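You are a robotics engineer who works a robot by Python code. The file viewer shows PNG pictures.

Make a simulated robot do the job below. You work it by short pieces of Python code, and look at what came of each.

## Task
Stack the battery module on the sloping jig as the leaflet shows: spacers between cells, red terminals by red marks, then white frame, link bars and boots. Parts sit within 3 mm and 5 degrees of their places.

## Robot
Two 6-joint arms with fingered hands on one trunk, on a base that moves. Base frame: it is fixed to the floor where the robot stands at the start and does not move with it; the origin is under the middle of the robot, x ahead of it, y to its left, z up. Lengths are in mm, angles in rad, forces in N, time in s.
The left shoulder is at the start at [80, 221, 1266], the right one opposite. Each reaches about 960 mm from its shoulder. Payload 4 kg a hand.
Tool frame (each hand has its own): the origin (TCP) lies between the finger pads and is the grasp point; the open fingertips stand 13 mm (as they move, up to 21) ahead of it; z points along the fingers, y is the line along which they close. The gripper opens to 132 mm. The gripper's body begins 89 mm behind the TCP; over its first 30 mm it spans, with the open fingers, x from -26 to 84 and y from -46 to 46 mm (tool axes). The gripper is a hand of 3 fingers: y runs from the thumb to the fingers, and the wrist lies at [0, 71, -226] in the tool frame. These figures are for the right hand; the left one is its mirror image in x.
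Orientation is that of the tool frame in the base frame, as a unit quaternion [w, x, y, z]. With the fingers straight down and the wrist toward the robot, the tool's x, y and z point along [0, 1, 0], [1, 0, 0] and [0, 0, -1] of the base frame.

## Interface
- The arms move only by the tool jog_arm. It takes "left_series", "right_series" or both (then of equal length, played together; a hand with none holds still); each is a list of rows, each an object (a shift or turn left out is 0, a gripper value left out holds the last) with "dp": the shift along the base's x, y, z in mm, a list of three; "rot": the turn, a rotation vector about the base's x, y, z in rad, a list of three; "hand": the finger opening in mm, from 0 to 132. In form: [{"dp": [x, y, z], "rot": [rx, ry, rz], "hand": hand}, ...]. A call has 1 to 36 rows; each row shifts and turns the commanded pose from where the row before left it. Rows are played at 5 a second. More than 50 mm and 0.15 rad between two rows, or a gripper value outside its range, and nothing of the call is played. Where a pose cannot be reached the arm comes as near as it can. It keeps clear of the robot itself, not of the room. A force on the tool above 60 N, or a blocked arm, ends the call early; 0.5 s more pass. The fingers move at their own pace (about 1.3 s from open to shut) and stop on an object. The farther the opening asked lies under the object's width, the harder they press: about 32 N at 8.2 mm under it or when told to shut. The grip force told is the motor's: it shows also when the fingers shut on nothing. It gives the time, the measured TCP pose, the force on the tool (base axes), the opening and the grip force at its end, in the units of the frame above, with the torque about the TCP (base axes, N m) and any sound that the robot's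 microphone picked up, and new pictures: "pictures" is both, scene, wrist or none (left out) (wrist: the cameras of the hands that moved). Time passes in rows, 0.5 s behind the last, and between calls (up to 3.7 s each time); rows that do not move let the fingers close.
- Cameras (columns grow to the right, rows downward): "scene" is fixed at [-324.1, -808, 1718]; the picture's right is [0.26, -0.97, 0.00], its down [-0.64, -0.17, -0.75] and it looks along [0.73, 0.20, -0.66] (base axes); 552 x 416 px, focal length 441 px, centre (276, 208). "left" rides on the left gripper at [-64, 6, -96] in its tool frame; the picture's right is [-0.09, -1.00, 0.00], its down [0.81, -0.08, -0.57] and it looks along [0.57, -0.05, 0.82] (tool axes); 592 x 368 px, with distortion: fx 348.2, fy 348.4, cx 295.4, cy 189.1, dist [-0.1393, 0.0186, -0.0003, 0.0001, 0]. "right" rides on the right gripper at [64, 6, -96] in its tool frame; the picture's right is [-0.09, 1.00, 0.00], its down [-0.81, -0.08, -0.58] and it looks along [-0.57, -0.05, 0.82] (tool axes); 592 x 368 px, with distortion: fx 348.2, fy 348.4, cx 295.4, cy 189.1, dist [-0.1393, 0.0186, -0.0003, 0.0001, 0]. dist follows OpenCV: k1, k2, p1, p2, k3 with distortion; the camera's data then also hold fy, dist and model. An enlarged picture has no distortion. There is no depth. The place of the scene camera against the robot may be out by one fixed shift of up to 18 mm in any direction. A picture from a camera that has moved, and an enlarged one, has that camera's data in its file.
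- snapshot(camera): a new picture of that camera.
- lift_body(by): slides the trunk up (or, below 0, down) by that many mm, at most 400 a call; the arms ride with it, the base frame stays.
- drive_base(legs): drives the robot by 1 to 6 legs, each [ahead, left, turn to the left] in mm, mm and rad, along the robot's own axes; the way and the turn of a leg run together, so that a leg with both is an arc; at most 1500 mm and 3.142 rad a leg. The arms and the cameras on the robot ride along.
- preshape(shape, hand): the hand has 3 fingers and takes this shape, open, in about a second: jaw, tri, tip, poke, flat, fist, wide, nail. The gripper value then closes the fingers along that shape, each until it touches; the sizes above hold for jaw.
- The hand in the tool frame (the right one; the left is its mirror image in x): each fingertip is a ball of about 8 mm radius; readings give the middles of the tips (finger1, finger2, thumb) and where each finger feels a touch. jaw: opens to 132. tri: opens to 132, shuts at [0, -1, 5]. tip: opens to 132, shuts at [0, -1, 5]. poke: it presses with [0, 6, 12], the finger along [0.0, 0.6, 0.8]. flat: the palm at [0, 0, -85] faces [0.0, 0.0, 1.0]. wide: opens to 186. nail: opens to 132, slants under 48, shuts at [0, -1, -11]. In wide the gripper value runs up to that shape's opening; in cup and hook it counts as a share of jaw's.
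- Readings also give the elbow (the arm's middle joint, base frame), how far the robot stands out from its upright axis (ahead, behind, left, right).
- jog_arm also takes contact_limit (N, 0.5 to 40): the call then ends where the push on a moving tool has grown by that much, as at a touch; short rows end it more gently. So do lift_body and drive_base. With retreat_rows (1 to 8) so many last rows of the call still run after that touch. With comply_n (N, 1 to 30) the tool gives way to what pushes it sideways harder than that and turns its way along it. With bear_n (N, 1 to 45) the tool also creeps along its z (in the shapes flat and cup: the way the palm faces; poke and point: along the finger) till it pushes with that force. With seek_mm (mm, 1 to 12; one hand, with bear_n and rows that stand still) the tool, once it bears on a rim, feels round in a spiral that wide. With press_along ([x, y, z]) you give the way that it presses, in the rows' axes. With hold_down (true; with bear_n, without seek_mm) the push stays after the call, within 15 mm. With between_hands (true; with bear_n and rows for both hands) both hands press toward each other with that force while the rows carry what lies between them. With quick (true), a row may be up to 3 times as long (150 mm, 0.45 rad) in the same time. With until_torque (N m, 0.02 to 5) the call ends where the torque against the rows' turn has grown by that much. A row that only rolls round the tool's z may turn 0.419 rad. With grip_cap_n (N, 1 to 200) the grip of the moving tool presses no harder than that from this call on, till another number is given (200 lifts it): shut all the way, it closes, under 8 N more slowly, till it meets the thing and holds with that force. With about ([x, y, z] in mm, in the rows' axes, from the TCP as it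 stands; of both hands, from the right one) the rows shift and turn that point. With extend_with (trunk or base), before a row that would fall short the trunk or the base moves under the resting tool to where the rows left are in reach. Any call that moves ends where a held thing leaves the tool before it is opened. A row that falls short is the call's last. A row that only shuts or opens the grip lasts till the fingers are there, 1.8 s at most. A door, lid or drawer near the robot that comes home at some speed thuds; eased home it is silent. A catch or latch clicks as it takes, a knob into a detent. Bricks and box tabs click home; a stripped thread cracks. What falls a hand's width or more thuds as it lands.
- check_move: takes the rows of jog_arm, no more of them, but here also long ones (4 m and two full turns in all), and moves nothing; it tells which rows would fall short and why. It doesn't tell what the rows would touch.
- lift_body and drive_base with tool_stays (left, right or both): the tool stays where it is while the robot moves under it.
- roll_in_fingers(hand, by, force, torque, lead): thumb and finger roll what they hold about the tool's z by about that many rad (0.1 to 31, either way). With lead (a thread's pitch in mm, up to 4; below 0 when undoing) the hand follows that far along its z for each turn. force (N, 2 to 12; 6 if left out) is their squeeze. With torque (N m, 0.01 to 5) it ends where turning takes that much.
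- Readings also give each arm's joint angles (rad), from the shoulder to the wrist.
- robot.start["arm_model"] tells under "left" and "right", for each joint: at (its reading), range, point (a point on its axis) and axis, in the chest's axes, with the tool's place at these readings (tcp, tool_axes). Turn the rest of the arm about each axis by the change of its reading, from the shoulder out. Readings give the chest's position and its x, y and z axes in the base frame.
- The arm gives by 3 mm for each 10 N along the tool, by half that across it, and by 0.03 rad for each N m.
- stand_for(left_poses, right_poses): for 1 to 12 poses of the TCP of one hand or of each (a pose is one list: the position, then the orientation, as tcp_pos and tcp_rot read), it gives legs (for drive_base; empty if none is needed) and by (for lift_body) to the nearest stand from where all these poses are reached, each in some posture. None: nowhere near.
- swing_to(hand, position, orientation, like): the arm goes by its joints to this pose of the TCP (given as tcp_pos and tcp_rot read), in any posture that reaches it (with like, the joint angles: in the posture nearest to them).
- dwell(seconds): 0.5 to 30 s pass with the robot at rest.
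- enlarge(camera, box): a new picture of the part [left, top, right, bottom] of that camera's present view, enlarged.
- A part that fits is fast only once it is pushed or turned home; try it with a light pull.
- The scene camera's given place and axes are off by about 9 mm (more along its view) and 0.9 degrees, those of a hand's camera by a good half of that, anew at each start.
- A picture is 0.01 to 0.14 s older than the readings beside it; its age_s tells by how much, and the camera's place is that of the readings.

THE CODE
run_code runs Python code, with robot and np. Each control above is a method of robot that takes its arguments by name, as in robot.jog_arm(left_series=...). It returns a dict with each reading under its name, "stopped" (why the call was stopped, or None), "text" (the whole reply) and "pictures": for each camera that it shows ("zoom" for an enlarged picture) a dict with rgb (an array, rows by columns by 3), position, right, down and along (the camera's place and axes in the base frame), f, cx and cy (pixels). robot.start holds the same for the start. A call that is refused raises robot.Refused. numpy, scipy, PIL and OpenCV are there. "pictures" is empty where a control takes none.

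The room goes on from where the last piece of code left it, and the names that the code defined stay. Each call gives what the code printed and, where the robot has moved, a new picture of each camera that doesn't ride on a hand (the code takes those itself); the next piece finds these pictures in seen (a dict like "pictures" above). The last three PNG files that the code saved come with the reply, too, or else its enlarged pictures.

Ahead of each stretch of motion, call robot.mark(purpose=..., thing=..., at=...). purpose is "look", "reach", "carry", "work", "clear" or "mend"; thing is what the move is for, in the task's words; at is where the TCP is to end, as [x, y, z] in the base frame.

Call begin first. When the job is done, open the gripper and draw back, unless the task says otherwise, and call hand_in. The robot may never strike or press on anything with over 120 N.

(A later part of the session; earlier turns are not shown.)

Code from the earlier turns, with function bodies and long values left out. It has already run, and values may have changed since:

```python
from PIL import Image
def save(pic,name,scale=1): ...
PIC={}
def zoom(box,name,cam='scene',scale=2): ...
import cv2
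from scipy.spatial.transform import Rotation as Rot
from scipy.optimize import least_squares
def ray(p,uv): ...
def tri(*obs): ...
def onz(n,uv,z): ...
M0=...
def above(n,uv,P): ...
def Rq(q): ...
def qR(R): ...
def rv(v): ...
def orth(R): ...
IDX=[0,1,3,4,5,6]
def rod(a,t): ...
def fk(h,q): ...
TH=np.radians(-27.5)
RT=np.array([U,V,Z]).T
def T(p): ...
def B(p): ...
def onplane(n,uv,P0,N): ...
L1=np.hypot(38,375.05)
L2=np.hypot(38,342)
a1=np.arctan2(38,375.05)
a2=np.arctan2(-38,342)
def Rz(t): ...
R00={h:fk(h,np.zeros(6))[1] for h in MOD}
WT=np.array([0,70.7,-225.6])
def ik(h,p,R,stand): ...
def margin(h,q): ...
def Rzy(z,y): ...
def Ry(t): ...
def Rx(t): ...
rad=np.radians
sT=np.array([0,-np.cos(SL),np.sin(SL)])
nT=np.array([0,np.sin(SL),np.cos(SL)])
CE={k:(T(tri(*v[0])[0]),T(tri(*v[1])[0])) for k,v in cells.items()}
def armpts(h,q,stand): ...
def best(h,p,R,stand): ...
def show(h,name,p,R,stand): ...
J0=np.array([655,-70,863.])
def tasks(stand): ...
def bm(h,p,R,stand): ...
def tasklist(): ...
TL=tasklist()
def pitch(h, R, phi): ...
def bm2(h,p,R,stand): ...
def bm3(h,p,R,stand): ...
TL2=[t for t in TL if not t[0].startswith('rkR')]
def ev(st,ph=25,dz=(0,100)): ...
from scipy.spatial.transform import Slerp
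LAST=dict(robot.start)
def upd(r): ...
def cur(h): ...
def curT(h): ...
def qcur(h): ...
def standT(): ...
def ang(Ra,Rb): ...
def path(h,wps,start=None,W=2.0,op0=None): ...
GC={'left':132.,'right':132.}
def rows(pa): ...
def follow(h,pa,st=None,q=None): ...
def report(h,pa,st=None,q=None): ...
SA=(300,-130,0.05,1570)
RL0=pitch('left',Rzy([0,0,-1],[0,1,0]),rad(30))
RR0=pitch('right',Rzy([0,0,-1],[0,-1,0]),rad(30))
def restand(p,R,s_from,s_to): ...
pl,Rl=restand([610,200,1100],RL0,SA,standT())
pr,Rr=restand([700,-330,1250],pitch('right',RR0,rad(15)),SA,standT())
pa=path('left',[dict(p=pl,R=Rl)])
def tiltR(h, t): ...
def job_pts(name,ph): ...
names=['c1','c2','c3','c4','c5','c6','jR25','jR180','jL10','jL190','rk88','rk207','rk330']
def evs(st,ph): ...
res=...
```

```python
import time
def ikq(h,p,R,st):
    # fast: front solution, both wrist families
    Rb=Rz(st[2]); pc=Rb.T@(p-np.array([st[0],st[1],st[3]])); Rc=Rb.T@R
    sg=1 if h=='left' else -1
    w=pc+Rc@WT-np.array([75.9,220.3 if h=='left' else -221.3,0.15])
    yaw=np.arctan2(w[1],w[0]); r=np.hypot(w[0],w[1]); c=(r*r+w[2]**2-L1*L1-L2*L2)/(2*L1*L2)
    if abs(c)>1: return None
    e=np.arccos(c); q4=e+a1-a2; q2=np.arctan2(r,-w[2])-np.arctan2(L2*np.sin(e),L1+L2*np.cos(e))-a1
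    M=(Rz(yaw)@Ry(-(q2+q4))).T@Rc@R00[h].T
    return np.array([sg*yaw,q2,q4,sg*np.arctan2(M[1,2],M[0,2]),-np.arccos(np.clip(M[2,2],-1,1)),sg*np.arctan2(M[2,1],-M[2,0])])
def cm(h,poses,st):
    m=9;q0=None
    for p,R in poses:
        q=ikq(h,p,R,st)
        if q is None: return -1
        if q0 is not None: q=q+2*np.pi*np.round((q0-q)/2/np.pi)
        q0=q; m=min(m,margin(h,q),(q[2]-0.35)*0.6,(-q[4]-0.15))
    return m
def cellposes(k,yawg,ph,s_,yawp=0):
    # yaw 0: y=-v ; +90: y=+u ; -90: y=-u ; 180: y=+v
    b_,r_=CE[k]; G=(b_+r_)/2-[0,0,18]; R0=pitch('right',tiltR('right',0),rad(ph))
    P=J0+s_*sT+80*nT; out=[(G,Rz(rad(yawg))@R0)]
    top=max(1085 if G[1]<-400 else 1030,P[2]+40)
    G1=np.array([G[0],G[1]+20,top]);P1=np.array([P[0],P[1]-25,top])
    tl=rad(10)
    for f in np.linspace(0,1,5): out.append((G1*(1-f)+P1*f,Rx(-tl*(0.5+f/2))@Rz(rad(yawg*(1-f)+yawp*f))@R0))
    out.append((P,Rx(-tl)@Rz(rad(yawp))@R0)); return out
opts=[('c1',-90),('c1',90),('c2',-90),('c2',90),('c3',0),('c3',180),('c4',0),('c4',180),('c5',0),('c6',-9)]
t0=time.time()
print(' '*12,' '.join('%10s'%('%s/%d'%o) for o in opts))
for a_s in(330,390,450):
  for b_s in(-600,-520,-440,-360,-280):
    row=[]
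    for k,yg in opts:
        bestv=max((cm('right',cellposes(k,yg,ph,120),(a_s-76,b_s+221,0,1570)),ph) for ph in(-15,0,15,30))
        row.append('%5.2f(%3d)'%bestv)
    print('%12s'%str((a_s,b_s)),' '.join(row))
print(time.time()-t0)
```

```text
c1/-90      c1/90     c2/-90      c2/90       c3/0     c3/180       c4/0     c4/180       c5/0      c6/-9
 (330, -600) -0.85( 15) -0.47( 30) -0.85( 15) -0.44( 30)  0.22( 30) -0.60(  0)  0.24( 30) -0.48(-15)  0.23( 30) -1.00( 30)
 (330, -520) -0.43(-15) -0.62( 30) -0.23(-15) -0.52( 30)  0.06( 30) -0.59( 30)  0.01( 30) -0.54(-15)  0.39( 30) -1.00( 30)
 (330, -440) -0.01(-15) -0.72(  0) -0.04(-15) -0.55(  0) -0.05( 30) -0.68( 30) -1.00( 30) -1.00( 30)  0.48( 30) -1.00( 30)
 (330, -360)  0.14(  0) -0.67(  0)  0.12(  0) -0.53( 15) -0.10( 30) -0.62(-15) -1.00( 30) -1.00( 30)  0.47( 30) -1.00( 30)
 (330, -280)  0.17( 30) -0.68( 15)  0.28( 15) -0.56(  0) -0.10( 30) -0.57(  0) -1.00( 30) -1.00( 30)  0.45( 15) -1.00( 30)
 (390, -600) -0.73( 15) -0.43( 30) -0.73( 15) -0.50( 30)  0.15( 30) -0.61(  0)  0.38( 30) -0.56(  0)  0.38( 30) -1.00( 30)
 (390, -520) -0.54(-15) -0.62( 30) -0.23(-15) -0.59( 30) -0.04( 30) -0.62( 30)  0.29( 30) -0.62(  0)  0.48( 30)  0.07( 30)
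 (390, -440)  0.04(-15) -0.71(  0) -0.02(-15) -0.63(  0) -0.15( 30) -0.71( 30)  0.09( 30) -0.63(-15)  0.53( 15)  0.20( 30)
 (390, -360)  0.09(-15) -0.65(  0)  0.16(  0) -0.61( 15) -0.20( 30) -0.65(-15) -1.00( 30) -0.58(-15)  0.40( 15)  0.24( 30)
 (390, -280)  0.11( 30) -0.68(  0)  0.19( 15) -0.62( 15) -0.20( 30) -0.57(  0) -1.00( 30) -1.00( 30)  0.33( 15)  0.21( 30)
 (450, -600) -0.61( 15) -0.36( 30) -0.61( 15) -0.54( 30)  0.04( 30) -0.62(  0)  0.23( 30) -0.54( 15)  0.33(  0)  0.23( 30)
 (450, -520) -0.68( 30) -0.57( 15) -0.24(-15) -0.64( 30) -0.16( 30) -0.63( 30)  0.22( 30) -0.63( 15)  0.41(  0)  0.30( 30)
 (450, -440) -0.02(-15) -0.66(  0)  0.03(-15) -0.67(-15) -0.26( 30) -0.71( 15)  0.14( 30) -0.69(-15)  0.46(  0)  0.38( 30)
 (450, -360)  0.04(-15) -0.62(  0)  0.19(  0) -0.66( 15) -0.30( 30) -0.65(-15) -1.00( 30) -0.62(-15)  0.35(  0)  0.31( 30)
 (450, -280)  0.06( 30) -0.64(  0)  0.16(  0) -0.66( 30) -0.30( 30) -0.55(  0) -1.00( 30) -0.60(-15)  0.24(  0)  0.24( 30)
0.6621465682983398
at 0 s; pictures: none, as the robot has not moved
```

```python
TILES=[]
for y0 in range(115,400,60):
    for x0 in range(80,520,82):
        b=[x0,y0,min(x0+92,552),min(y0+69,416)]
        r=robot.enlarge(camera='scene',box=b); z=dict(r['pictures']['zoom']); z['box']=b; TILES.append(z)
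print(len(TILES),TILES[0]['f'],TILES[0]['rgb'].shape)
# one sharp mosaic, 6x
S6=np.zeros((416*6,552*6,3),np.uint8); f6=441.4*6
for z in TILES:
    k=f6/z['f']; Mx=np.array([[k,0,276*6-k*z['cx']+ (k-1)*0.5],[0,k,208*6-k*z['cy']+(k-1)*0.5]])
    w_=cv2.warpAffine(np.asarray(z['rgb']).astype(np.uint8),Mx,(552*6,416*6)); m=np.zeros(z['rgb'].shape[:2],np.uint8); m[3:-3,3:-3]=1
    m=cv2.warpAffine(m,Mx,(552*6,416*6),flags=cv2.INTER_NEAREST); S6[m>0]=w_[m>0]
PIC['S6']=dict(TILES[0]); PIC['S6'].update(rgb=S6,f=f6,cx=276*6,cy=208*6,scale=1)
Image.fromarray(S6[690:2400,480:3200]).resize((1360,855),Image.LANCZOS).save('mos.png')
def rackposes(b_,ph,s_):
    h='left';ph=rad(ph);G=np.array([635,b_,912.]); RG=pitch(h,tiltR(h,0),ph); P=J0+s_*sT+80*nT; RP=pitch(h,tiltR(h,rad(10)),ph)
    return [(G,RG),(G+[0,0,60],RG),(G+[0,-10,105],pitch(h,tiltR(h,rad(-6)),ph)),(P+[0,60,110],pitch(h,tiltR(h,0),ph)),(P+[0,-10,100],RP),(P,RP)]
def evj(st,jobs):
    o=[]
    for j in jobs:
        if j[0]=='rk': o.append(max((cm('left',rackposes(j[1],ph,j[2]),st),ph) for ph in(25,)))
        else: o.append(max((cm('right',cellposes(j[0],j[1],ph,j[2]),st),ph) for ph in(0,15,30)))
    return o
JB=[('rk',88,6),('c3',0,26),('rk',125,41),('c5',0,57),('rk',166,72),('c4',0,88)]
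JA=[('rk',207,103),('c1',-90,119),('rk',248,134),('c6',-9,150),('rk',289,165),('c2',-90,181),('rk',330,201)]
for JJ,bs in((JB,range(-440,-280,30)),(JA,range(-160,40,30))):
    res=[]
    for a in range(180,321,30):
        for b in bs:
            for hd in(-0.15,0,0.15,0.3,0.45):
                v=evj((a,b,hd,1575),JJ); res.append((min(x[0] for x in v),(a,b,hd),v))
    res.sort(key=lambda x:-x[0])
    for x in res[:6]: print(x[1],' '.join('%5.2f(%d)'%v for v in x[2]))
    print()
```

```text
30 2648.3 (416, 552, 3)
(210, -380, 0.3)  0.17(25)  0.14(30)  0.16(25)  0.34(30)  0.14(25)  0.24(30)
(210, -410, 0.3)  0.14(25)  0.21(30)  0.14(25)  0.28(30)  0.13(25)  0.29(30)
(180, -410, 0.3)  0.18(25)  0.24(30)  0.19(25)  0.16(30)  0.12(25)  0.16(30)
(180, -380, 0.45)  0.25(25)  0.09(30)  0.25(25)  0.38(30)  0.09(25)  0.18(30)
(240, -380, 0.3)  0.13(25)  0.10(30)  0.11(25)  0.35(30)  0.09(25)  0.35(30)
(240, -410, 0.3)  0.09(25)  0.17(30)  0.10(25)  0.31(30)  0.09(25)  0.36(30)

(240, -100, 0.3)  0.39(25)  0.12(0)  0.31(25)  0.12(30)  0.24(25)  0.20(15)  0.19(25)
(270, 20, 0.3)  0.51(25)  0.12(15)  0.51(25)  0.13(30)  0.46(25)  0.16(30)  0.36(25)
(240, -10, 0.45)  0.56(25)  0.12(15)  0.49(25)  0.12(30)  0.42(25)  0.16(30)  0.35(25)
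(300, -40, 0.15)  0.40(25)  0.12(0)  0.35(25)  0.25(30)  0.25(25)  0.14(15)  0.16(25)
(270, -70, 0.15)  0.41(25)  0.13(0)  0.31(25)  0.11(30)  0.22(25)  0.20(15)  0.14(25)
(240, -70, 0.45)  0.46(25)  0.11(0)  0.39(25)  0.22(30)  0.32(25)  0.15(15)  0.26(25)
at 0 s; pictures: mos.png
```

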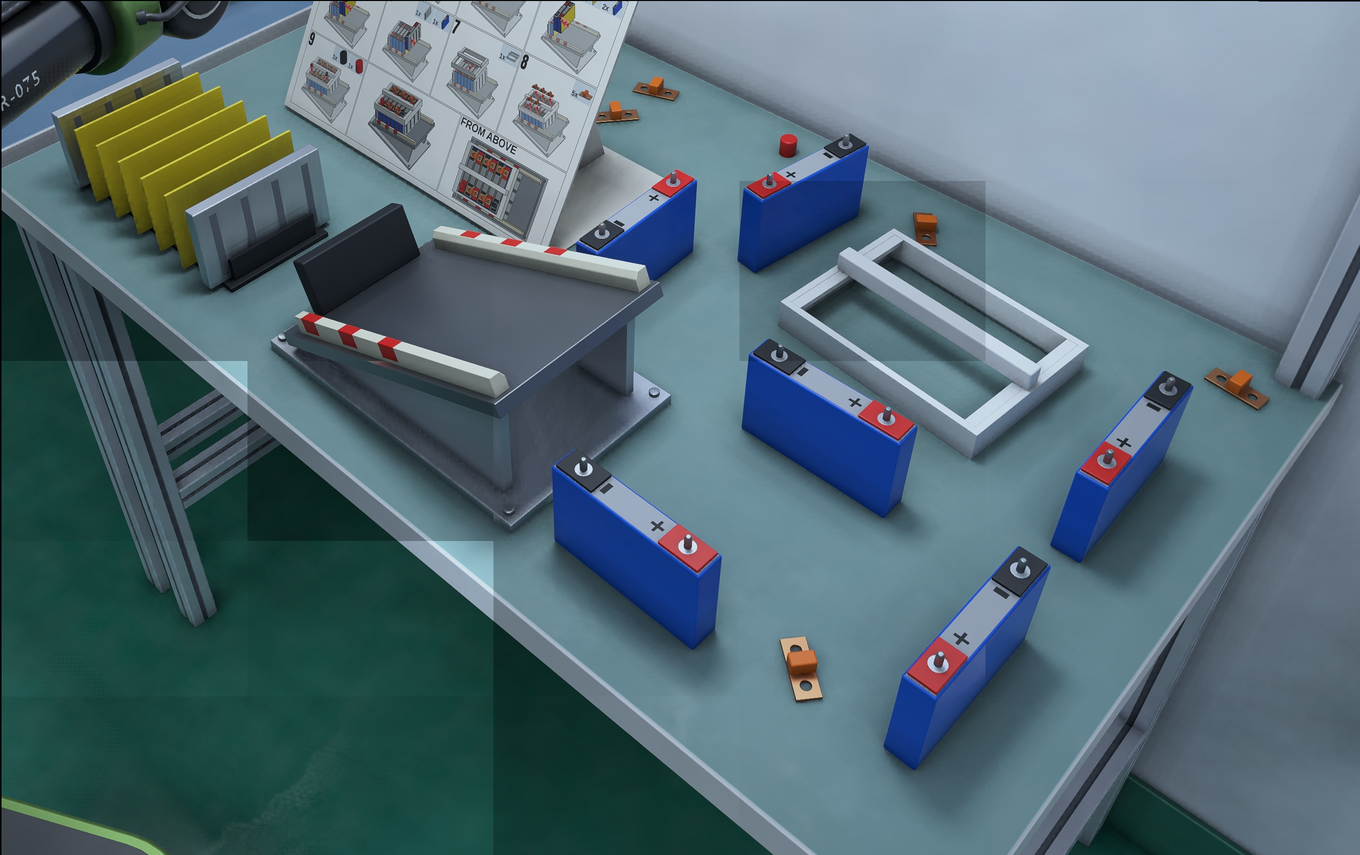

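```python
SB=(210,-390,0.3,1575)
PL=np.array([635,80,1030.]); RL=pitch('left',tiltR('left',0),rad(30))
PR=np.array([690,-470,1110.]); RR=pitch('right',tiltR('right',rad(5)),rad(35))
print(ikq('left',PL,RL,SB),ikq('right',PR,RR,SB))
S0=standT()
pl,Rl=restand(PL,RL,SB,S0); pr,Rr=restand(PR,RR,SB,S0); print(pl,pr)
qr1=ikq('right',pr,Rr,S0); qr0=qcur('right')
def sm(t): t=np.clip(t,0,1); return t*t*(3-2*t)
def jpath(h,qf,n,st):
    out=[]
    for i in range(n+1):
        P,p,R=armpts(h,qf(i/n),st); out.append((p,R,132.))
    return out
def qf(t):
    f=np.array([sm(t),sm((t-0.0)/1.0),sm((t-0.3)/0.7),sm((t-0.4)/0.6),sm(t/0.95),sm((t-0.35)/0.65)])
    return qr0+(qr1-qr0)*f
for t in np.linspace(0,1,15):
    P,p,R=armpts('right',qf(t),S0); print('%.2f'%t,qf(t),'elbow',P[2].round(),'wrist',P[4].round(),'tcp',p.round(),'base',B(p).round())
paL=path('left',[dict(p=pl,R=Rl)]); report('left',paL); print([x[0].round() for x in paL[::3]])
```

```text
[ 0.49  0.14  1.59  0.86 -1.86  0.79] [ 0.05 -0.41  2.34  0.5  -1.27  1.59]
[337.85 541.72 719.1 ] [490.41  10.45 799.1 ]
0.00 [ 0.07  1.4   2.29  0.05  1.9  -0.04] elbow [ 519.  -10. 1237.] wrist [ 385.  -68. 1549.] tcp [ 322. -100. 1323.] base [ 240. -237. 1323.]
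0.07 [ 0.07  1.37  2.29  0.05  1.85 -0.04] elbow [ 518.  -10. 1227.] wrist [ 391.  -65. 1543.] tcp [ 313. -104. 1323.] base [ 230. -237. 1323.]
0.14 [ 0.07  1.3   2.29  0.05  1.7  -0.04] elbow [ 515.  -11. 1200.] wrist [ 409.  -56. 1524.] tcp [ 290. -115. 1328.] base [ 205. -236. 1328.]
0.21 [ 0.07  1.18  2.29  0.05  1.49 -0.04] elbow [ 505.  -14. 1158.] wrist [ 435.  -45. 1494.] tcp [ 264. -127. 1351.] base [ 176. -235. 1351.]
0.29 [ 0.07  1.04  2.29  0.05  1.21 -0.04] elbow [ 488.  -21. 1107.] wrist [ 462.  -32. 1450.] tcp [ 254. -132. 1398.] base [ 164. -234. 1398.]
0.36 [ 0.07  0.87  2.29  0.05  0.89 -0.04] elbow [ 459.  -33. 1052.] wrist [ 486.  -21. 1395.] tcp [ 280. -120. 1456.] base [ 193. -236. 1456.]
0.43 [0.06 0.69 2.3  0.05 0.54 0.02] elbow [418. -50. 998.] wrist [ 501.  -13. 1330.] tcp [ 354.  -92. 1498.] base [ 272. -245. 1498.]
0.50 [0.06 0.49 2.3  0.08 0.19 0.18] elbow [367. -72. 952.] wrist [ 505.  -11. 1261.] tcp [ 468.  -57. 1490.] base [ 389. -266. 1490.]
0.57 [ 0.06  0.3   2.31  0.14 -0.16  0.4 ] elbow [309. -98. 918.] wrist [ 496.  -13. 1193.] tcp [ 586.  -19. 1412.] base [ 511. -287. 1412.]
0.64 [ 0.06  0.12  2.31  0.21 -0.49  0.65] elbow [ 248. -124.  896.] wrist [ 477.  -21. 1131.] tcp [ 665.   14. 1271.] base [ 596. -295. 1271.]
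0.71 [ 0.05 -0.05  2.32  0.29 -0.78  0.92] elbow [ 191. -150.  888.] wrist [ 451.  -32. 1079.] tcp [ 678.   31. 1104.] base [ 616. -285. 1104.]
0.79 [ 0.05 -0.19  2.33  0.37 -1.02  1.17] elbow [ 141. -173.  889.] wrist [ 423.  -44. 1039.] tcp [632.  32. 958.] base [ 575. -263.  958.]
0.86 [ 0.05 -0.31  2.33  0.44 -1.19  1.38] elbow [ 103. -190.  895.] wrist [ 397.  -55. 1011.] tcp [562.  22. 861.] base [ 509. -240.  861.]
0.93 [ 0.05 -0.38  2.34  0.48 -1.27  1.53] elbow [  78. -202.  902.] wrist [379. -63. 995.] tcp [508.  13. 812.] base [ 456. -223.  812.]
1.00 [ 0.05 -0.41  2.34  0.5  -1.27  1.59] elbow [  70. -206.  905.] wrist [373. -66. 989.] tcp [490.  10. 799.] base [ 440. -217.  799.]
left rows 13 unreach 0 min margin 0.00 at 7 [ 0.4   0.41  1.32  0.38 -2.01  0.31] min q4 0.98 max dq 0.11 elbow z 898 end [ 0.49  0.14  1.59  0.86 -1.86  0.79]
[array([406., 711., 735.]), array([393., 680., 732.]), array([375., 634., 728.]), array([356., 588., 723.]), array([340., 546., 719.])]
at 0 s; pictures: none, as the robot has not moved
```

```python
def boxdist(P,c,R,hs):
    d=np.abs((P-c)@R)-hs; return np.linalg.norm(np.maximum(d,0),axis=-1)+np.minimum(d.max(-1),0)
I3=np.eye(3); RJ=np.array([[1,0,0],-sT,nT]).T
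OBS={'table':(np.array([845,100,809.]),I3,np.array([350,900,20.])),
     'rack':(np.array([635,205,878.]),I3,np.array([76,128,49.])),
     'jig':(np.array([655,-190,915.]),RJ,np.array([98,160,15.])),
     'stop':(J0-6*sT+30*nT,RJ,np.array([70,8,32.])),
     'leaf':(np.array([897,86,962.]),Ry(rad(30)),np.array([4,213,155.])),
     'wall':(np.array([1240,0,1300.]),I3,np.array([50,1500,600.]))}
for k,(b_,r_) in CE.items():
    d=r_-b_; OBS[k]=(np.r_[((b_+r_)/2)[:2],884],Rz(np.arctan2(d[1],d[0])),np.array([74,14,55.]))
def handspheres(h,g):
    sx=1 if h=='right' else -1; S=[]
    for x,sy in((12,1),(-12,1),(0,-1)):
        tip=np.array([x,sy*(g/2+8),5.]); kn=np.array([x,sy*max(g/2+4,38),-55.]); ba=np.array([x,sy*35,-100.])
        for f in np.linspace(0,1,4): S.append((tip*(1-f)+kn*f,8+4*f))
        S.append(((kn+ba)/2,13))
    S+=[(np.array([0,0,-125.]),45),(np.array([sx*66,6,-106.]),22),(np.array([0,26,-172.]),52)]
    return np.array([s[0] for s in S]),np.array([s[1] for s in S],float)
def body(h,q,st,g):
    P,p,R=armpts(h,q,st); c,r=handspheres(h,g); c=c@R.T+p
    ex=[P[2]*(1-f)+P[4]*f for f in np.linspace(0,1,7)]+[P[1]*(1-f)+P[2]*f for f in(0.3,0.5,0.75)]
    return np.vstack([c,ex]),np.r_[r,[75,60,55,50,48,48,55],[60,60,62]]
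def clearance(h,pa,st=None,q=None,skip=()):
    st=st or standT(); Q=follow(h,pa,st,q); out={}
    for i,(x,w) in enumerate(zip(Q,pa)):
        if x is None: continue
        c,r=body(h,x,st,w[2])
        for k,o in OBS.items():
            if k in skip: continue
            d=(boxdist(c,*o)-r); j=int(d.argmin())
            if k not in out or d[j]<out[k][0]: out[k]=(round(float(d[j])),i,j)
    print('  clear',{k:v for k,v in out.items() if v[0]<70})
PR=np.array([680,-540,1190.]); RR=pitch('right',tiltR('right',rad(5)),rad(45))
pr,Rr=restand(PR,RR,SB,S0); qr1=ikq('right',pr,Rr,S0); print(pr,qr1)
def qf(t):
    f=np.array([sm(t/0.7),sm(t),sm((t-0.2)/0.6),sm((t-0.4)/0.6),sm(t/0.9),sm((t-0.35)/0.65)])
    return qr0+(qr1-qr0)*f
dense=jpath('right',qf,400,S0)
cost=np.cumsum([0]+[max(np.linalg.norm(b[0]-a[0])/45,ang(a[1],b[1])/0.142) for a,b in zip(dense[:-1],dense[1:])]); print(cost[-1])
n=int(np.ceil(cost[-1]))+2
tt=np.array([np.clip(i-np.linspace(0,2,9),0,n-2).mean()/(n-2)*cost[-1] for i in range(n+1)])
paR=[]
for t in np.interp(tt,cost,np.linspace(0,1,401)):
    P,p,R=armpts('right',qf(t),S0); paR.append((p,R,132.))
paR[0]=(curT('right')[0],curT('right')[1],132.)
report('right',paR); clearance('right',paR)
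paL=path('left',[dict(p=(curT('left')[0]+pl)/2+[0,0,-25],R=Slerp([0,1],Rot.from_matrix([curT('left')[1],Rl]))(0.5).as_matrix()@Ry(rad(-6)),v=25,w=0.09),dict(p=pl,R=Rl,g=30,v=25,w=0.09)]); report('left',paL); clearance('left',paL)
print(robot.check_move(right_series=rows(paR)[:36])['text'])
print(robot.check_move(left_series=rows(paL))['text'])
```

```text
[493.1  -60.21 879.1 ] [ 0.4  -0.5   2.56  0.71 -1.43  1.27]
39.2445084520147
right rows 42 unreach 0 min margin 0.01 at 42 [ 0.4  -0.5   2.56  0.71 -1.43  1.27] min q4 2.28 max dq 0.10 elbow z 887 end [ 0.4  -0.5   2.56  0.71 -1.43  1.27]
  clear {'table': (34, 42, 10), 'jig': (7, 40, 0), 'stop': (22, 38, 10)}
left rows 18 unreach 0 min margin 0.06 at 12 [ 0.45  0.33  1.36  0.57 -1.94  0.38] min q4 0.98 max dq 0.09 elbow z 898 end [ 0.49  0.14  1.59  0.86 -1.86  0.79]
  clear {'table': (22, 0, 6)}
right hand would fall short: row 1, 2, 3, 4, 5, 6, 7, 8, 9 (row 1: the arm would meet the robot's body; short by 8.0 mm and 0.035 rad; another posture of the arm reaches the last pose; with extend_with the robot looks for a place from which the rows are in reach)
right fingertips at the last pose, as now bent (base frame): [[481.0, -427.0, 1069.0], [472.0, -434.0, 1047.0], [537.0, -312.0, 992.0]]
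every row is in reach
left fingertips at the last pose, as now bent (base frame): [[584.0, 391.0, 722.0], [564.0, 397.0, 710.0], [529.0, 251.0, 716.0]]
at 0 s; pictures: scene
```

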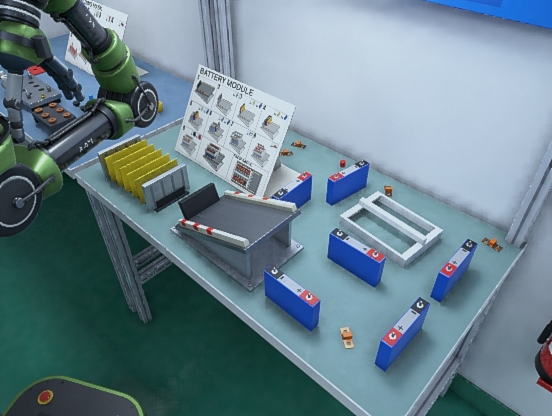

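```python
def brief(r,hs=('left','right')):
    print('t',r.get('time_s'),'stopped',r.get('stopped'))
    for h in hs:
        if h+'_tcp_pos' in r:
            p,R=curT(h); print(' ',h,'T',p.round(1),'F',T(r[h+'_ft_force']).round(1),'M',T(r[h+'_moment']).round(2),'open',r[h+'_opening'],'grip',r[h+'_gripper_force'],'q',qcur(h))
    for line in r.get('text','').split('\n'):
        k=line.split(':')[0]
        if k not in r and not line.startswith('at '): print('  >',line[:400])
def run(L=None,Rr=None,quiet=False,**kw):
    a={}
    rl=rows(L) if L is not None else None; rr=rows(Rr) if Rr is not None else None
    n=max(len(x) for x in(rl,rr) if x is not None)
    pad=lambda x:x+[{'dp':[0,0,0]}]*(n-len(x))
    assert n<=36,n
    if rl is not None: a['left_series']=pad(rl); GC['left']=L[-1][2]
    if rr is not None: a['right_series']=pad(rr); GC['right']=Rr[-1][2]
    r=upd(robot.jog_arm(**a,**kw))
    if not quiet:
        brief(r,[h for h,x in(('left',L),('right',Rr)) if x is not None])
        for h,x in(('left',L),('right',Rr)):
            if x is not None: p,R=curT(h); print('  err',h,(p-x[-1][0]).round(1),np.degrees(Rot.from_matrix(R@x[-1][1].T).as_rotvec()).round(2))
    return r
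paL=path('left',[dict(p=(curT('left')[0]+pl)/2+[-10,0,-25],R=Slerp([0,1],Rot.from_matrix([curT('left')[1],Rl]))(0.5).as_matrix()@Ry(rad(-6)),v=32,w=0.12,g=80),dict(p=pl,R=Rl,g=40,v=32,w=0.12)]); report('left',paL); clearance('left',paL)
robot.mark(purpose='reach',thing='end plate',at=[float(x) for x in B(PL)])
r=run(L=paL)
r=upd(robot.lift_body(by=311)); brief(r); print(r['text'])
```

```text
left rows 14 unreach 0 min margin 0.05 at 9 [ 0.46  0.33  1.36  0.55 -1.95  0.34] min q4 0.98 max dq 0.12 elbow z 898 end [ 0.49  0.14  1.59  0.86 -1.86  0.79]
  clear {'table': (22, 0, 6)}
t 4.2 stopped None
  left T [338.4 539.5 720.3] F [ 1.3 -0.1  0.4] M [-0.02 -0.01 -0.01] open 38.9 grip 0.1 q [ 0.49  0.13  1.61  0.86 -1.87  0.79]
  err left [ 0.6 -2.2  1.2] [ 0.23  0.06 -0.13]
t 8.2 stopped None
  left T [ 338.5  539.7 1029. ] F [0.3 0.7 0. ] M [0.   0.   0.05] open 38.9 grip 0.0 q [ 0.49  0.13  1.6   0.85 -1.86  0.79]
  right T [ 325.7  -98.2 1634. ] F [-0.4  0.1 -0.3] M [-0.01  0.02  0.  ] open 131.8 grip 0.1 q [ 0.07  1.39  2.29  0.05  1.9  -0.04]
time_s: 8.2
left_tcp_pos: [549.4, 322.4, 1029.0]
left_tcp_rot: [0.255, 0.146, 0.955, -0.037]
left_ft_force: [0.6, 0.5, 0.0]
left_moment: [0.0, 0.0, 0.05]
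left_opening: 38.9
left_gripper_force: 0.0
left_shape: jaw
left_fingertips: [[-11.0, 27.9, 5.5], [12.0, 27.8, 5.8], [0.6, -28.6, 4.5]]
left_joint angles: [0.489, 0.131, 0.0, 1.6, 0.855, -1.864, 0.789]
left_elbow: [153.2, 260.0, 1210.8]
right_tcp_pos: [243.5, -237.5, 1634.0]
right_tcp_rot: [-0.001, 0.707, 0.707, -0.001]
right_ft_force: [-0.3, 0.3, -0.3]
right_moment: [0.0, 0.02, 0.0]
right_opening: 131.8
right_gripper_force: 0.1
right_shape: jaw
right_fingertips: [[12.6, 74.2, 4.9], [-11.3, 74.0, 3.9], [-0.3, -75.2, 4.2]]
right_joint angles: [0.075, 1.391, 0.0, 2.293, 0.051, 1.901, -0.04]
right_elbow: [456.4, -247.8, 1548.2]
trunk travel left (down, up): [-829.0, 11.0]
robot x, y, heading: [1.1, -3.0, -0.003]
stands out: [582.0, 290.0, 486.0, 301.0]
chest position: [4.3, 0.9, 1577.7]
chest axes: [[1.0, 0.0, -0.0024], [0.0, 1.0, -0.0002], [0.0024, 0.0002, 1.0]]
at 8 s; pictures: scene
```

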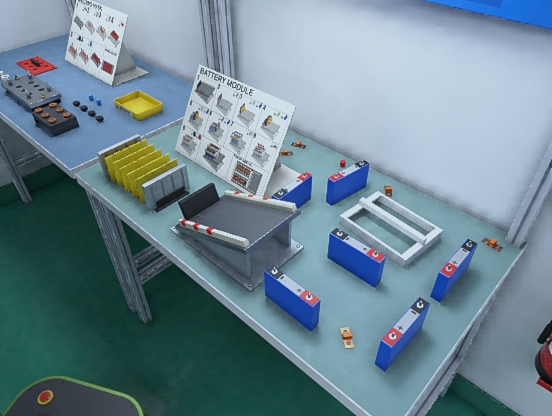

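```python
def shot(h,name,scale=2,show_=True):
    r=robot.snapshot(camera=h); z=dict(r['pictures'][h]); z['scale']=scale; z['cam']=h; z['tcp']=cur(h) if h!='scene' else None; PIC[name]=z
    if show_: save(z,name+'.png',scale)
    return z
PR=np.array([690,-470,1110.]); RR=pitch('right',tiltR('right',rad(5)),rad(35))
S0=standT(); pr,Rr=restand(PR,RR,SB,S0); qr1=ikq('right',pr,Rr,S0); print(pr,qr1)
robot.mark(purpose='reach',thing='first cell',at=[float(x) for x in B(PR)])
try:
    r=upd(robot.swing_to(hand='right',position=[float(x) for x in B(pr)],orientation=[float(x) for x in qR(RT@Rr)],like=[float(x) for x in np.insert(qr1,2,0)])); brief(r)
except robot.Refused as e: print('refused',e)
shot('right','R1');
```

```text
[ 489.97    9.99 1112.7 ] [ 0.05 -0.41  2.34  0.5  -1.27  1.59]
t 15.2 stopped None
  left T [ 337.3  538.5 1030.2] F [ 0.6  0.4 -0.5] M [0.03 0.03 0.  ] open 38.9 grip 0.1 q [ 0.49  0.13  1.6   0.86 -1.86  0.79]
  right T [ 489.    10.3 1112.1] F [-0.6 -0.1  0.4] M [-0.03 -0.01 -0.02] open 131.8 grip 0.0 q [ 0.05 -0.41  2.34  0.5  -1.27  1.58]
at 15 s; pictures: scene, R1.png
```

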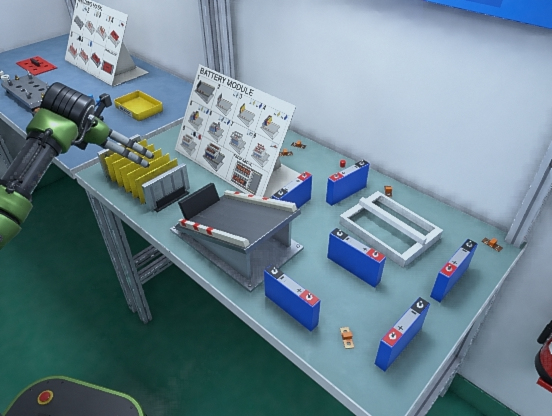

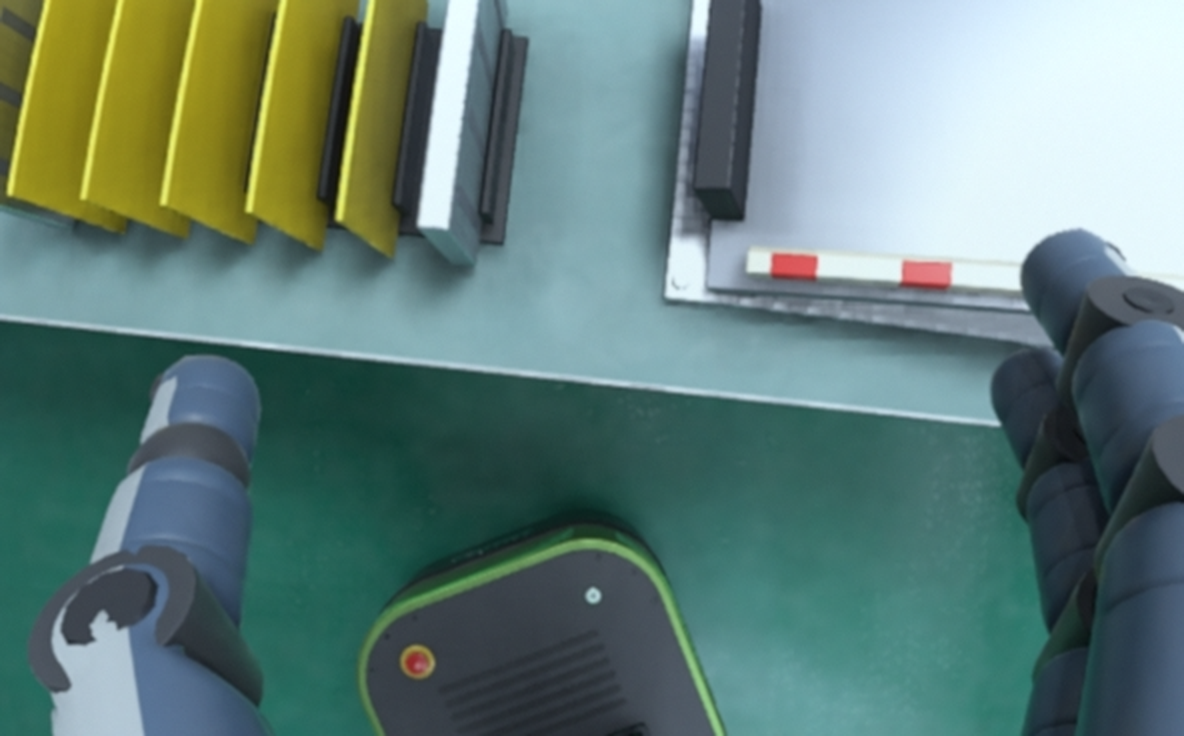

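```python
def mosaic(cam,name,k=3,show_=True,out=0.62):
    W_,H_=(592,368) if cam!='scene' else (552,416); f0=348.2 if cam!='scene' else 441.4
    F=f0*k; Wm,Hm=int(W_*k*1.12),int(H_*k*1.12); cx,cy=Wm/2,Hm/2
    acc=np.zeros((Hm,Wm,3),np.float32); ws=np.zeros((Hm,Wm),np.float32)
    n=k if k>1 else 1; tw,th=W_/n,H_/n; zs=[]
    for i in range(n):
        for j in range(n):
            b=[max(0,int(i*tw-14)),max(0,int(j*th-10)),min(W_,int((i+1)*tw+14)),min(H_,int((j+1)*th+10))]
            z=robot.enlarge(camera=cam,box=b)['pictures']['zoom']; zs.append(z)
            s=F/z['f']; Mx=np.array([[s,0,cx-s*z['cx']+(s-1)*0.5],[0,s,cy-s*z['cy']+(s-1)*0.5]])
            im=np.asarray(z['rgb']).astype(np.float32); hh,ww=im.shape[:2]
            wt=np.minimum(np.minimum(np.arange(hh),np.arange(hh)[::-1])[:,None],np.minimum(np.arange(ww),np.arange(ww)[::-1])[None,:]).astype(np.float32); wt=np.minimum(wt,40)**2
            acc+=cv2.warpAffine(im,Mx,(Wm,Hm),flags=cv2.INTER_CUBIC)*(w2:=cv2.warpAffine(wt,Mx,(Wm,Hm)))[...,None]; ws+=w2
    z=dict(zs[0]); z.update(rgb=np.clip(acc/np.maximum(ws,1e-6)[...,None],0,255).astype(np.uint8),f=F,cx=cx,cy=cy,scale=out,cam=cam,tcp=cur(cam) if cam!='scene' else None)
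    z['spread']=np.ptp(np.array([x['position'] for x in zs]),axis=0)
    PIC[name]=z
    if show_: save(z,name+'.png',out)
    return z
t0=time.time(); z=mosaic('right','R1'); print(time.time()-t0,z['spread'],z['rgb'].shape,z['position'],z['tcp'][0])
def leg_to(a,b,hd):
    x,y,th=LAST['robot x, y, heading']; P=B([a,b,0]); d=Rz(-th)@(P-np.array([x,y,0])); dt=hd+TH-th
    return d,dt
d,dt=leg_to(SB[0]-4,SB[1]-2,SB[2]); print(d,dt)
# an arc leg: the way is along the robot's own axes as it turns
def arc(d,dt):
    if abs(dt)<1e-6: return [float(d[0]),float(d[1]),0.]
    w=Rz(-dt/2)@d*(dt/2)/np.sin(dt/2); return [float(w[0]),float(w[1]),float(dt)]
leg=arc(d,dt); print(leg)
robot.mark(purpose='reach',thing='end plate',at=[float(x) for x in B(PL)])
r=upd(robot.drive_base(legs=[leg])); brief(r); print(r['robot x, y, heading'],standT())
z=mosaic('right','R2'); z=mosaic('left','L2')
```

```text
11.489237308502197 [0. 0. 0.] (1236, 1989, 3) [ 437.3 -211.3 1229.2] [ 438.5 -216.7 1112.1]
[   1.94 -439.82    0.  ] -0.17696554429844064
[40.85009700530439, -438.5046984524855, -0.17696554429844064]
t 18.5 stopped None
  left T [ 631.    83.4 1032. ] F [-0.1  0.6 -0.1] M [-0.02 -0.01  0.  ] open 38.9 grip 0.0 q [ 0.49  0.13  1.6   0.86 -1.86  0.79]
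  right T [ 688.3 -463.7 1112.9] F [0.3 0.5 0.4] M [0.04 0.02 0.  ] open 131.8 grip 0.0 q [ 0.05 -0.41  2.35  0.5  -1.27  1.58]
[6.0, -436.5, -0.174] (np.float64(207.32374618203582), np.float64(-387.2202400043763), np.float64(0.3032426246186982), np.float64(1575.9))
at 19 s; pictures: scene, R1.png, R2.png, L2.png
```

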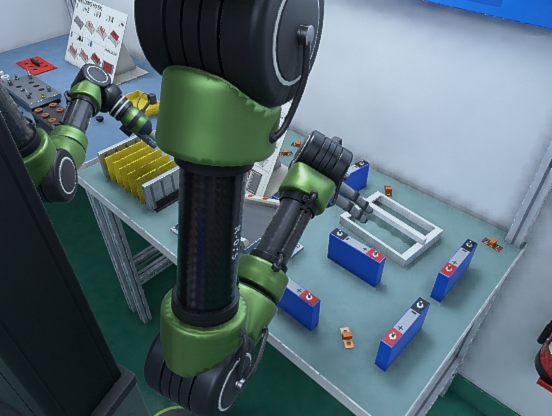

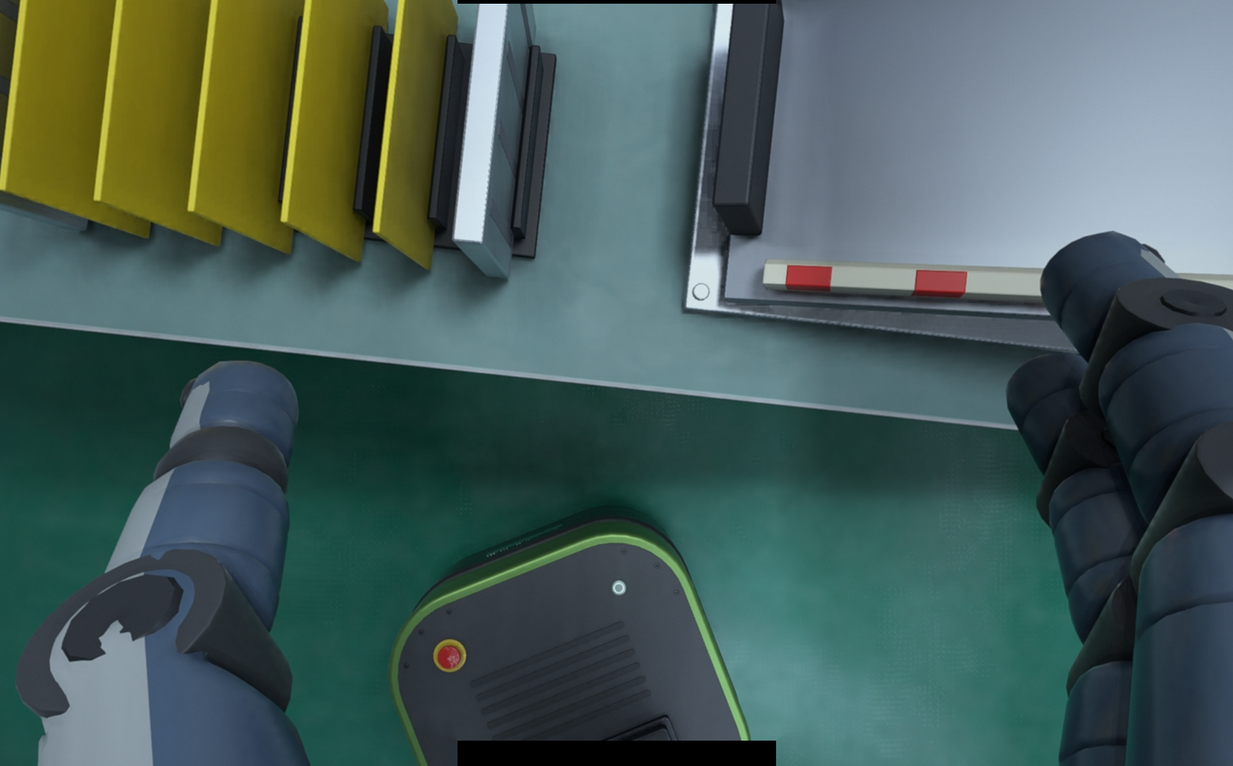

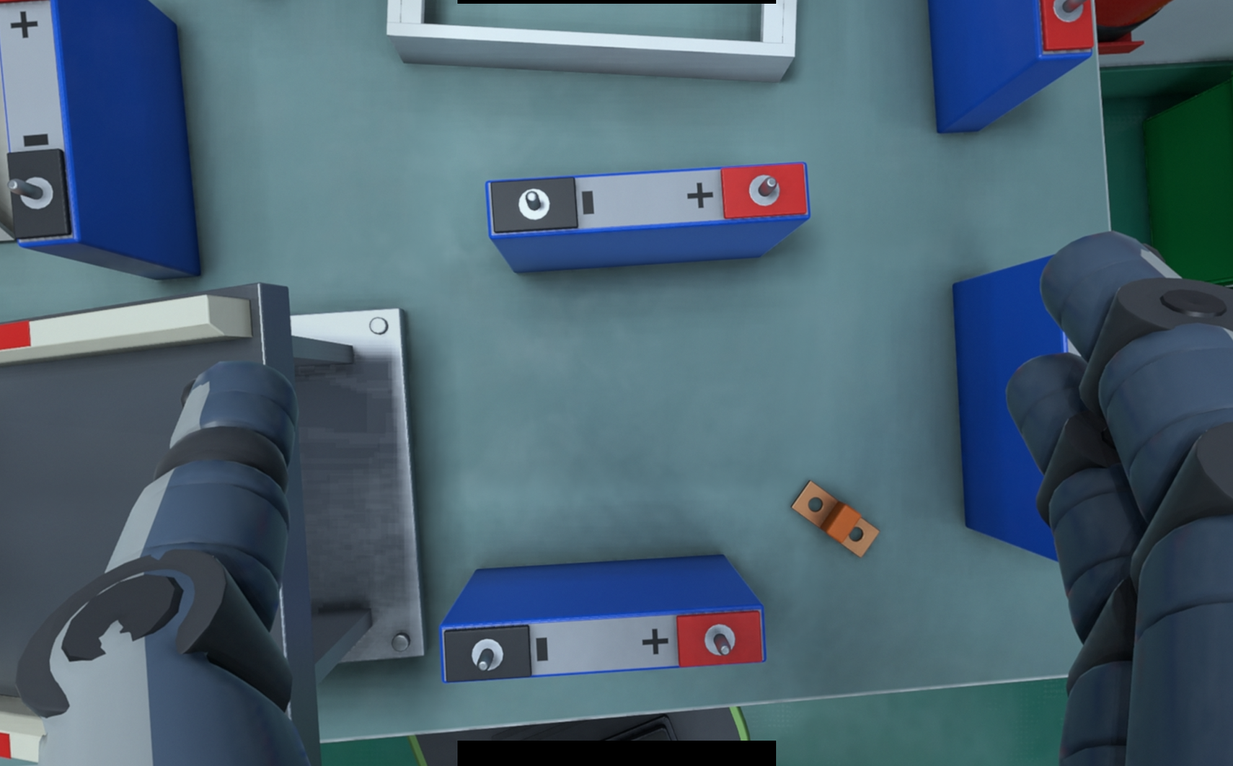

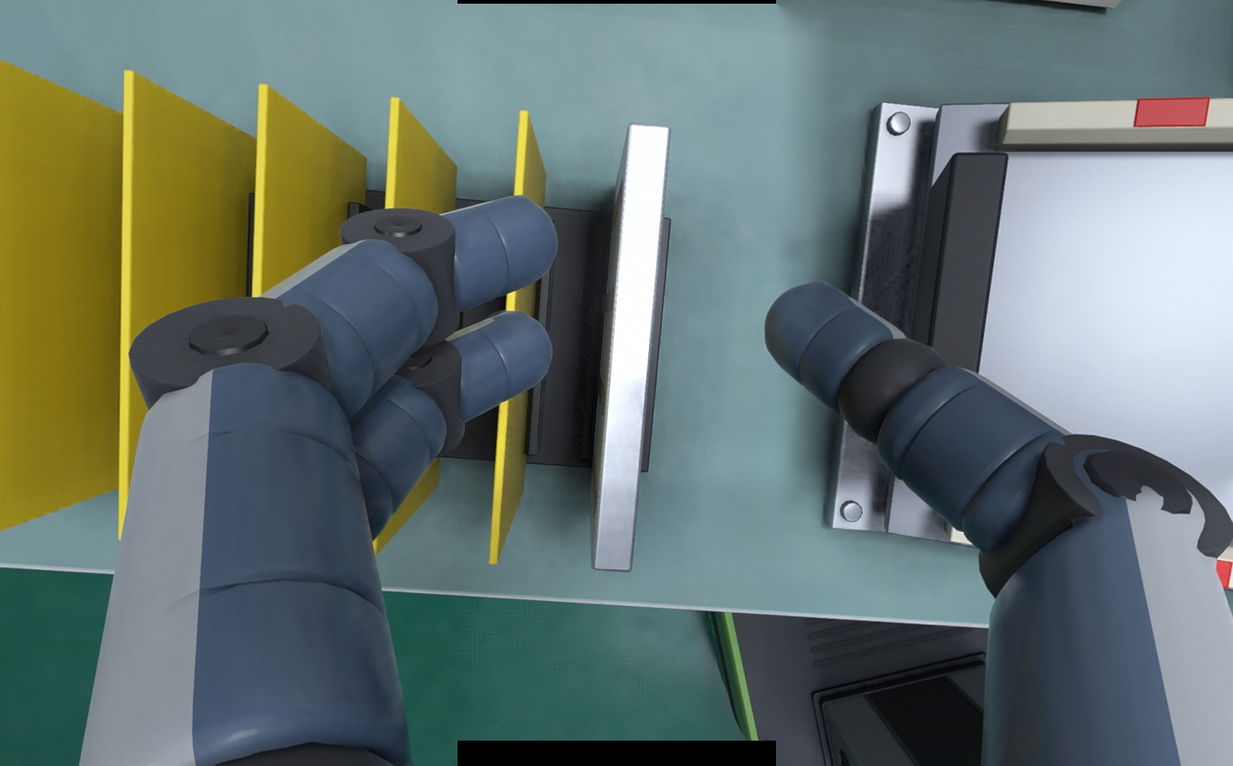

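```python
for n in('R0a','R0b'): PIC[n]['cam']='right'; PIC[n]['view']='R0'; PIC[n]['stand']=0
for n in('Sjig','Srack','Sfar','Sframe','Snear','S','S6'): PIC[n]['cam']='scene'; PIC[n]['view']='S'; PIC[n]['stand']=0
PIC['R1']['stand']=0; PIC['R2']['stand']=1; PIC['L2']['stand']=1
PT={k:list(v) for k,v in M0.items()}
def add(k,*o): PT.setdefault(k,[]).extend(o)
add('bolt_nl',('Sjig',(94,360)),('R1',(701,291)),('L2',(851,511)))
add('bolt',('R2',(401,642))); add('bolt_fr',('Sjig',(954,488)),('R2',(378,326)))
add('jb_nl',('Sjig',(68,373)),('R1',(687,310)),('L2',(833,527)))
add('jb_nr',('Sjig',(623,799)),('R2',(423,656)),('R0b',(140,257)))
add('jb_fr',('Sjig',(994,498)),('R2',(399,309)))
for k,a,b in(('n1_ol',(140,324),(786,289)),('n1_oh',(163,331),(830,291)),('n1_ih',(187,316),(832,267)),('n1_il',(163,309),(787,265)),('n2_ol',(224,349),(915,295)),('n2_oh',(250,357),(966,297)),('n2_ih',(274,341),(967,272)),('n2_il',(249,334),(917,270)),('st_nb',(121,189),(713,206)),('st_nf',(137,196),(747,207))): add(k,('Sjig',a),('R1',b))
for k,a,b in(('f1_ol',(528,116),(1137,99)),('f1_oh',(553,121),(1210,98)),('f1_ih',(531,134),(1206,126)),('f1_il',(506,129),(1134,127)),('st_ff',(370,57),(1008,153)),('st_fb',(352,53),(955,153))): add(k,('Sjig',a),('L2',b))
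add('ep_nl',('Srack',(477,556)),('R1',(453,239)),('L2',(594,570))); add('ep_nr',('Srack',(497,574)),('R1',(482,242)),('L2',(632,571)))
add('ep_fl',('Srack',(860,351)),('L2',(629,124))); add('ep_fr',('Srack',(882,366)),('L2',(670,126)))
add('sp1n',('Srack',(413,510)),('R1',(377,232)),('L2',(493,563))); add('sp1f',('Srack',(797,310)),('L2',(524,111)))
add('sp2n',('Srack',(341,458)),('R1',(284,222))); add('sp2f',('Srack',(722,264)),('L2',(395,98)))
add('sp3n',('Srack',(271,407)),('R1',(191,211))); add('sp3f',('Srack',(651,219)),('L2',(263,85)))
add('sp4n',('Srack',(204,357)),('R1',(98,200))); add('sp4f',('Srack',(581,175)),('L2',(129,71)))
add('sp5n',('Srack',(139,309)),('R1',(3,190)))
add('sp1b',('Srack',(472,733)),('R1',(428,269))); add('sp2b',('Srack',(402,680)),('R1',(360,262))); add('ep_b',('Srack',(555,797)),('R1',(507,279)))
add('c1_blk',('R2',(487,655)));add('c1_red',('R2',(720,640)));add('c2_blk',('R2',(534,204)));add('c2_red',('R2',(765,190)));add('c4_red',('R2',(1067,7)))
add('c5_blk',('Sfar',(123,538)),('R2',(37,193)))
add('bar5a',('Snear',(524,523)),('R2',(815,505)));add('bar5b',('Snear',(544,594)),('R2',(856,534)))
add('fr_a',('R2',(387,23)));add('fr_b',('R2',(795,42)))
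add('rail_f_in',('R2',(212,323)));add('rail_f_out',('R2',(208,296)))
add('c3_bot',('R2',(965,526)));add('c4_bot',('R2',(937,133)));add('c2_bot',('R2',(759,257)))
CAL={'scene':np.zeros(6),'left':np.zeros(6),'right':np.zeros(6)}; STD={0:np.zeros(6),1:np.zeros(6)}; VW={}
def campose(p,cal=None,std=None,vw=None):
    """camera position and axes (columns right,down,along) in the bench frame"""
    cal=CAL if cal is None else cal; std=STD if std is None else std; vw=VW if vw is None else vw
    Rc=RT.T@orth(np.array([p['right'],p['down'],p['along']]).T); o=T(p['position'])
    c=cal[p['cam']]+(vw.get(p.get('view'),0) if p['cam']!='scene' else 0)
    o=o+Rc@c[:3]; Rc=Rc@rv(c[3:]/1000)
    if p['cam']!='scene':
        s=std[p.get('stand',0)]; Rs=rv(s[3:]/1000); C=np.array([700,-200,900.]); o=Rs@(o-C)+C+s[:3]; Rc=Rs@Rc
    return o,Rc
def proj(p,X,cp=None,disp=True):
    o,Rc=cp or campose(p); Y=(np.atleast_2d(X)-o)@Rc; uv=Y[:,:2]/Y[:,2:]*p['f']+[p['cx'],p['cy']]
    return uv*(p.get('scale',1) if disp else 1)
for n in('R1','R2','L2'): PIC[n]['view']=n
def bundle(PT,verbose=True):
    keys=list(PT); X0=np.array([T(tri(*PT[k])[0]) for k in keys])
    views=sorted({PIC[n]['view'] for k in keys for n,_ in PT[k] if PIC[n]['cam']!='scene'}); stands=sorted({PIC[n].get('stand',0) for k in keys for n,_ in PT[k]}-{0})
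    byp={}
    for i,k in enumerate(keys):
        for n,uv in PT[k]: byp.setdefault(n,[]).append((i,uv))
    def unpack(x):
        cal={c:x[6*i:6*i+6] for i,c in enumerate(('scene','left','right'))}; j=18
        std={0:np.zeros(6)}
        for s in stands: std[s]=x[j:j+6]; j+=6
        vw={}
        for v in views: vw[v]=x[j:j+6]; j+=6
        return cal,std,vw,x[j:].reshape(-1,3)
    def res(x,parts=False):
        cal,std,vw,X=unpack(x); out=[];pp={}
        for n,l in byp.items():
            p=PIC[n]; e=(proj(p,X[[i for i,_ in l]],campose(p,cal,std,vw))-np.array([uv for _,uv in l]))/(1.0 if p['cam']!='scene' else 1.5); pp[n]=e
            e=e.ravel(); out.append(np.sign(e)*np.sqrt(2*4*(np.sqrt(1+e*e/4)-1)))
        if parts: return pp
        out.append(cal['scene']/[12,12,12,12,12,12])
        for c in('left','right'): out.append(cal[c]/[3,3,4,6,6,6])
        for s in stands: out.append(std[s]/[5,5,0.3,0.3,0.3,6])
        for v in views: out.append(vw[v]/[1,1,1,2,2,2])
        return np.concatenate(out)
    x=np.r_[np.zeros(18+6*len(stands)+6*len(views)),X0.ravel()]
    s=least_squares(res,x,method='lm'); cal,std,vw,X=unpack(s.x)
    CAL.update(cal);STD.update(std);VW.update(vw)
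    if verbose:
        for n,e in res(s.x,True).items(): print(n,'rms %.2f'%np.sqrt((e**2).mean()),[(keys[byp[n][i][0]],e[i].round(1)) for i in range(len(e)) if np.abs(e[i]).max()>2.5])
        print(CAL,STD,VW)
    return dict(zip(keys,X))
XP=bundle(PT)
for k,v in XP.items(): print(k,v.round(1),end=' | ')
```

```text
Snear rms 0.40 []
R0a rms 0.59 []
R2 rms 1.84 [('fr_a', array([0.6, 7.1])), ('fr_b', array([-0.7,  8.1]))]
Sframe rms 1.20 [('fr_b', array([ 3.9, -0.5]))]
R0b rms 0.49 []
Sjig rms 1.08 [('rail_f_in', array([ 5.1, -0.1]))]
R1 rms 0.51 []
L2 rms 0.43 []
Srack rms 0.52 []
Sfar rms 0.21 []
{'scene': array([-8.9 ,  5.07, 28.14,  8.22, -3.49, -2.73]), 'left': array([-1.72,  3.87, -5.16, -4.28,  2.67,  2.35]), 'right': array([-5.37, -6.38,  4.6 ,  1.24,  3.2 ,  4.93])} {0: array([0., 0., 0., 0., 0., 0.]), 1: array([-1.07,  4.56, -0.01, -0.02,  0.04,  1.76])} {'L2': array([-0.19,  0.43, -0.32, -0.48,  0.3 ,  0.26]), 'R0': array([-0.65,  0.24, -0.31, -0.29, -0.76,  0.78]), 'R1': array([ 0.11, -0.58,  0.13,  1.38, -0.12, -0.55]), 'R2': array([-0.05, -0.37,  0.47, -0.95,  1.23,  0.32])}
c1_blk [ 575.1 -395.6  935. ] | c1_red [ 572.6 -499.5  934.8] | c2_blk [ 773.3 -430.5  935.8] | c2_red [ 773.  -534.4  936.1] | c3_red [ 610.8 -681.4  933.8] | c3_blk [ 715.4 -683.2  933.2] | c4_red [ 849.9 -681.5  934.9] | c4_blk [ 954.2 -682.   934.8] | c1_bot [ 564.  -374.9  840.8] | c1_bot2 [ 560.7 -520.8  842.6] | c3_bot [ 590.5 -668.4  841.8] | c4_bot [ 828.7 -669.2  841.9] | c2_bot [ 761.7 -555.6  841.5] | fr_a [ 890.8 -353.9  871. ] | fr_b [ 869.3 -575.9  869.1] | fr_c [1030.2 -592.5  870.8] | bolt [ 554.  -331.7  852.1] | deck_n [ 549.5 -329.2  977.5] | rail_n_out [ 555.3 -318.7  991.8] | rail_n_in [ 566.5 -318.4  991.6] | rail_f_in [ 722.2 -319.3  994. ] | rail_f_out [ 731.9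 -318.8  994. ] | bolt_nl [553.7 -35.9 856.9] | bolt_fr [ 733.3 -332.8  855.6] | jb_nl [543.7 -30.  852.3] | jb_nr [ 544.7 -343.   850.2] | jb_fr [ 742.9 -344.3  851.1] | n1_ol [553.3 -73.1 899.2] | n1_oh [552.2 -92.1 908.8] | n1_ih [564.1 -91.9 908.7] | n1_il [565.4 -72.4 898.7] | n2_ol [ 553.  -128.8  921.7] | n2_oh [ 552.1 -147.9  931.2] | n2_ih [ 563.8 -147.4  930.9] | n2_il [ 565.  -128.8  921.2] | st_nb [583.8 -27.9 922.4] | st_nf [582.5 -42.4 928.8] | f1_ol [ 731.3 -101.2  911.1] | f1_oh [ 729.9 -119.9  920.9] | f1_ih [ 719.6 -119.6  921.4] | f1_il [ 720.7 -101.1  911.7] | st_ff [701.2 -43.1 929.9] | st_fb [701.9 -28.6 923. ] | ep_nl [550.4  86.6 940.2] | ep_nr [550.4  74.1 939.9] | ep_fl [696.   86.7 940. ] | ep_fr [696.   74.  940.7] | sp1n [550.3 120.2 939.7] | sp1f [696.6 119.8 940.4] | sp2n [550.1 159.3 940.1] | sp2f [696.6 159.6 940.4] | sp3n [550.1 198.6 940.4] | sp3f [696.7 199.5 940.2] | sp4n [550.1 236.8 941.4] | sp4f [696.8 239.  940.4] | sp5n [549.7 275.  942.4] | sp1b [550.7 120.3 849.8] | sp2b [550.1 158.6 850.7] | ep_b [550.4  74.8 849.7] | c5_blk [ 791.1 -217.2  936.1] | bar5a [ 610.9 -577.   845. ] | bar5b [ 591.5 -600.7  843.9] |
at 19 s; pictures: none, as the robot has not moved
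```

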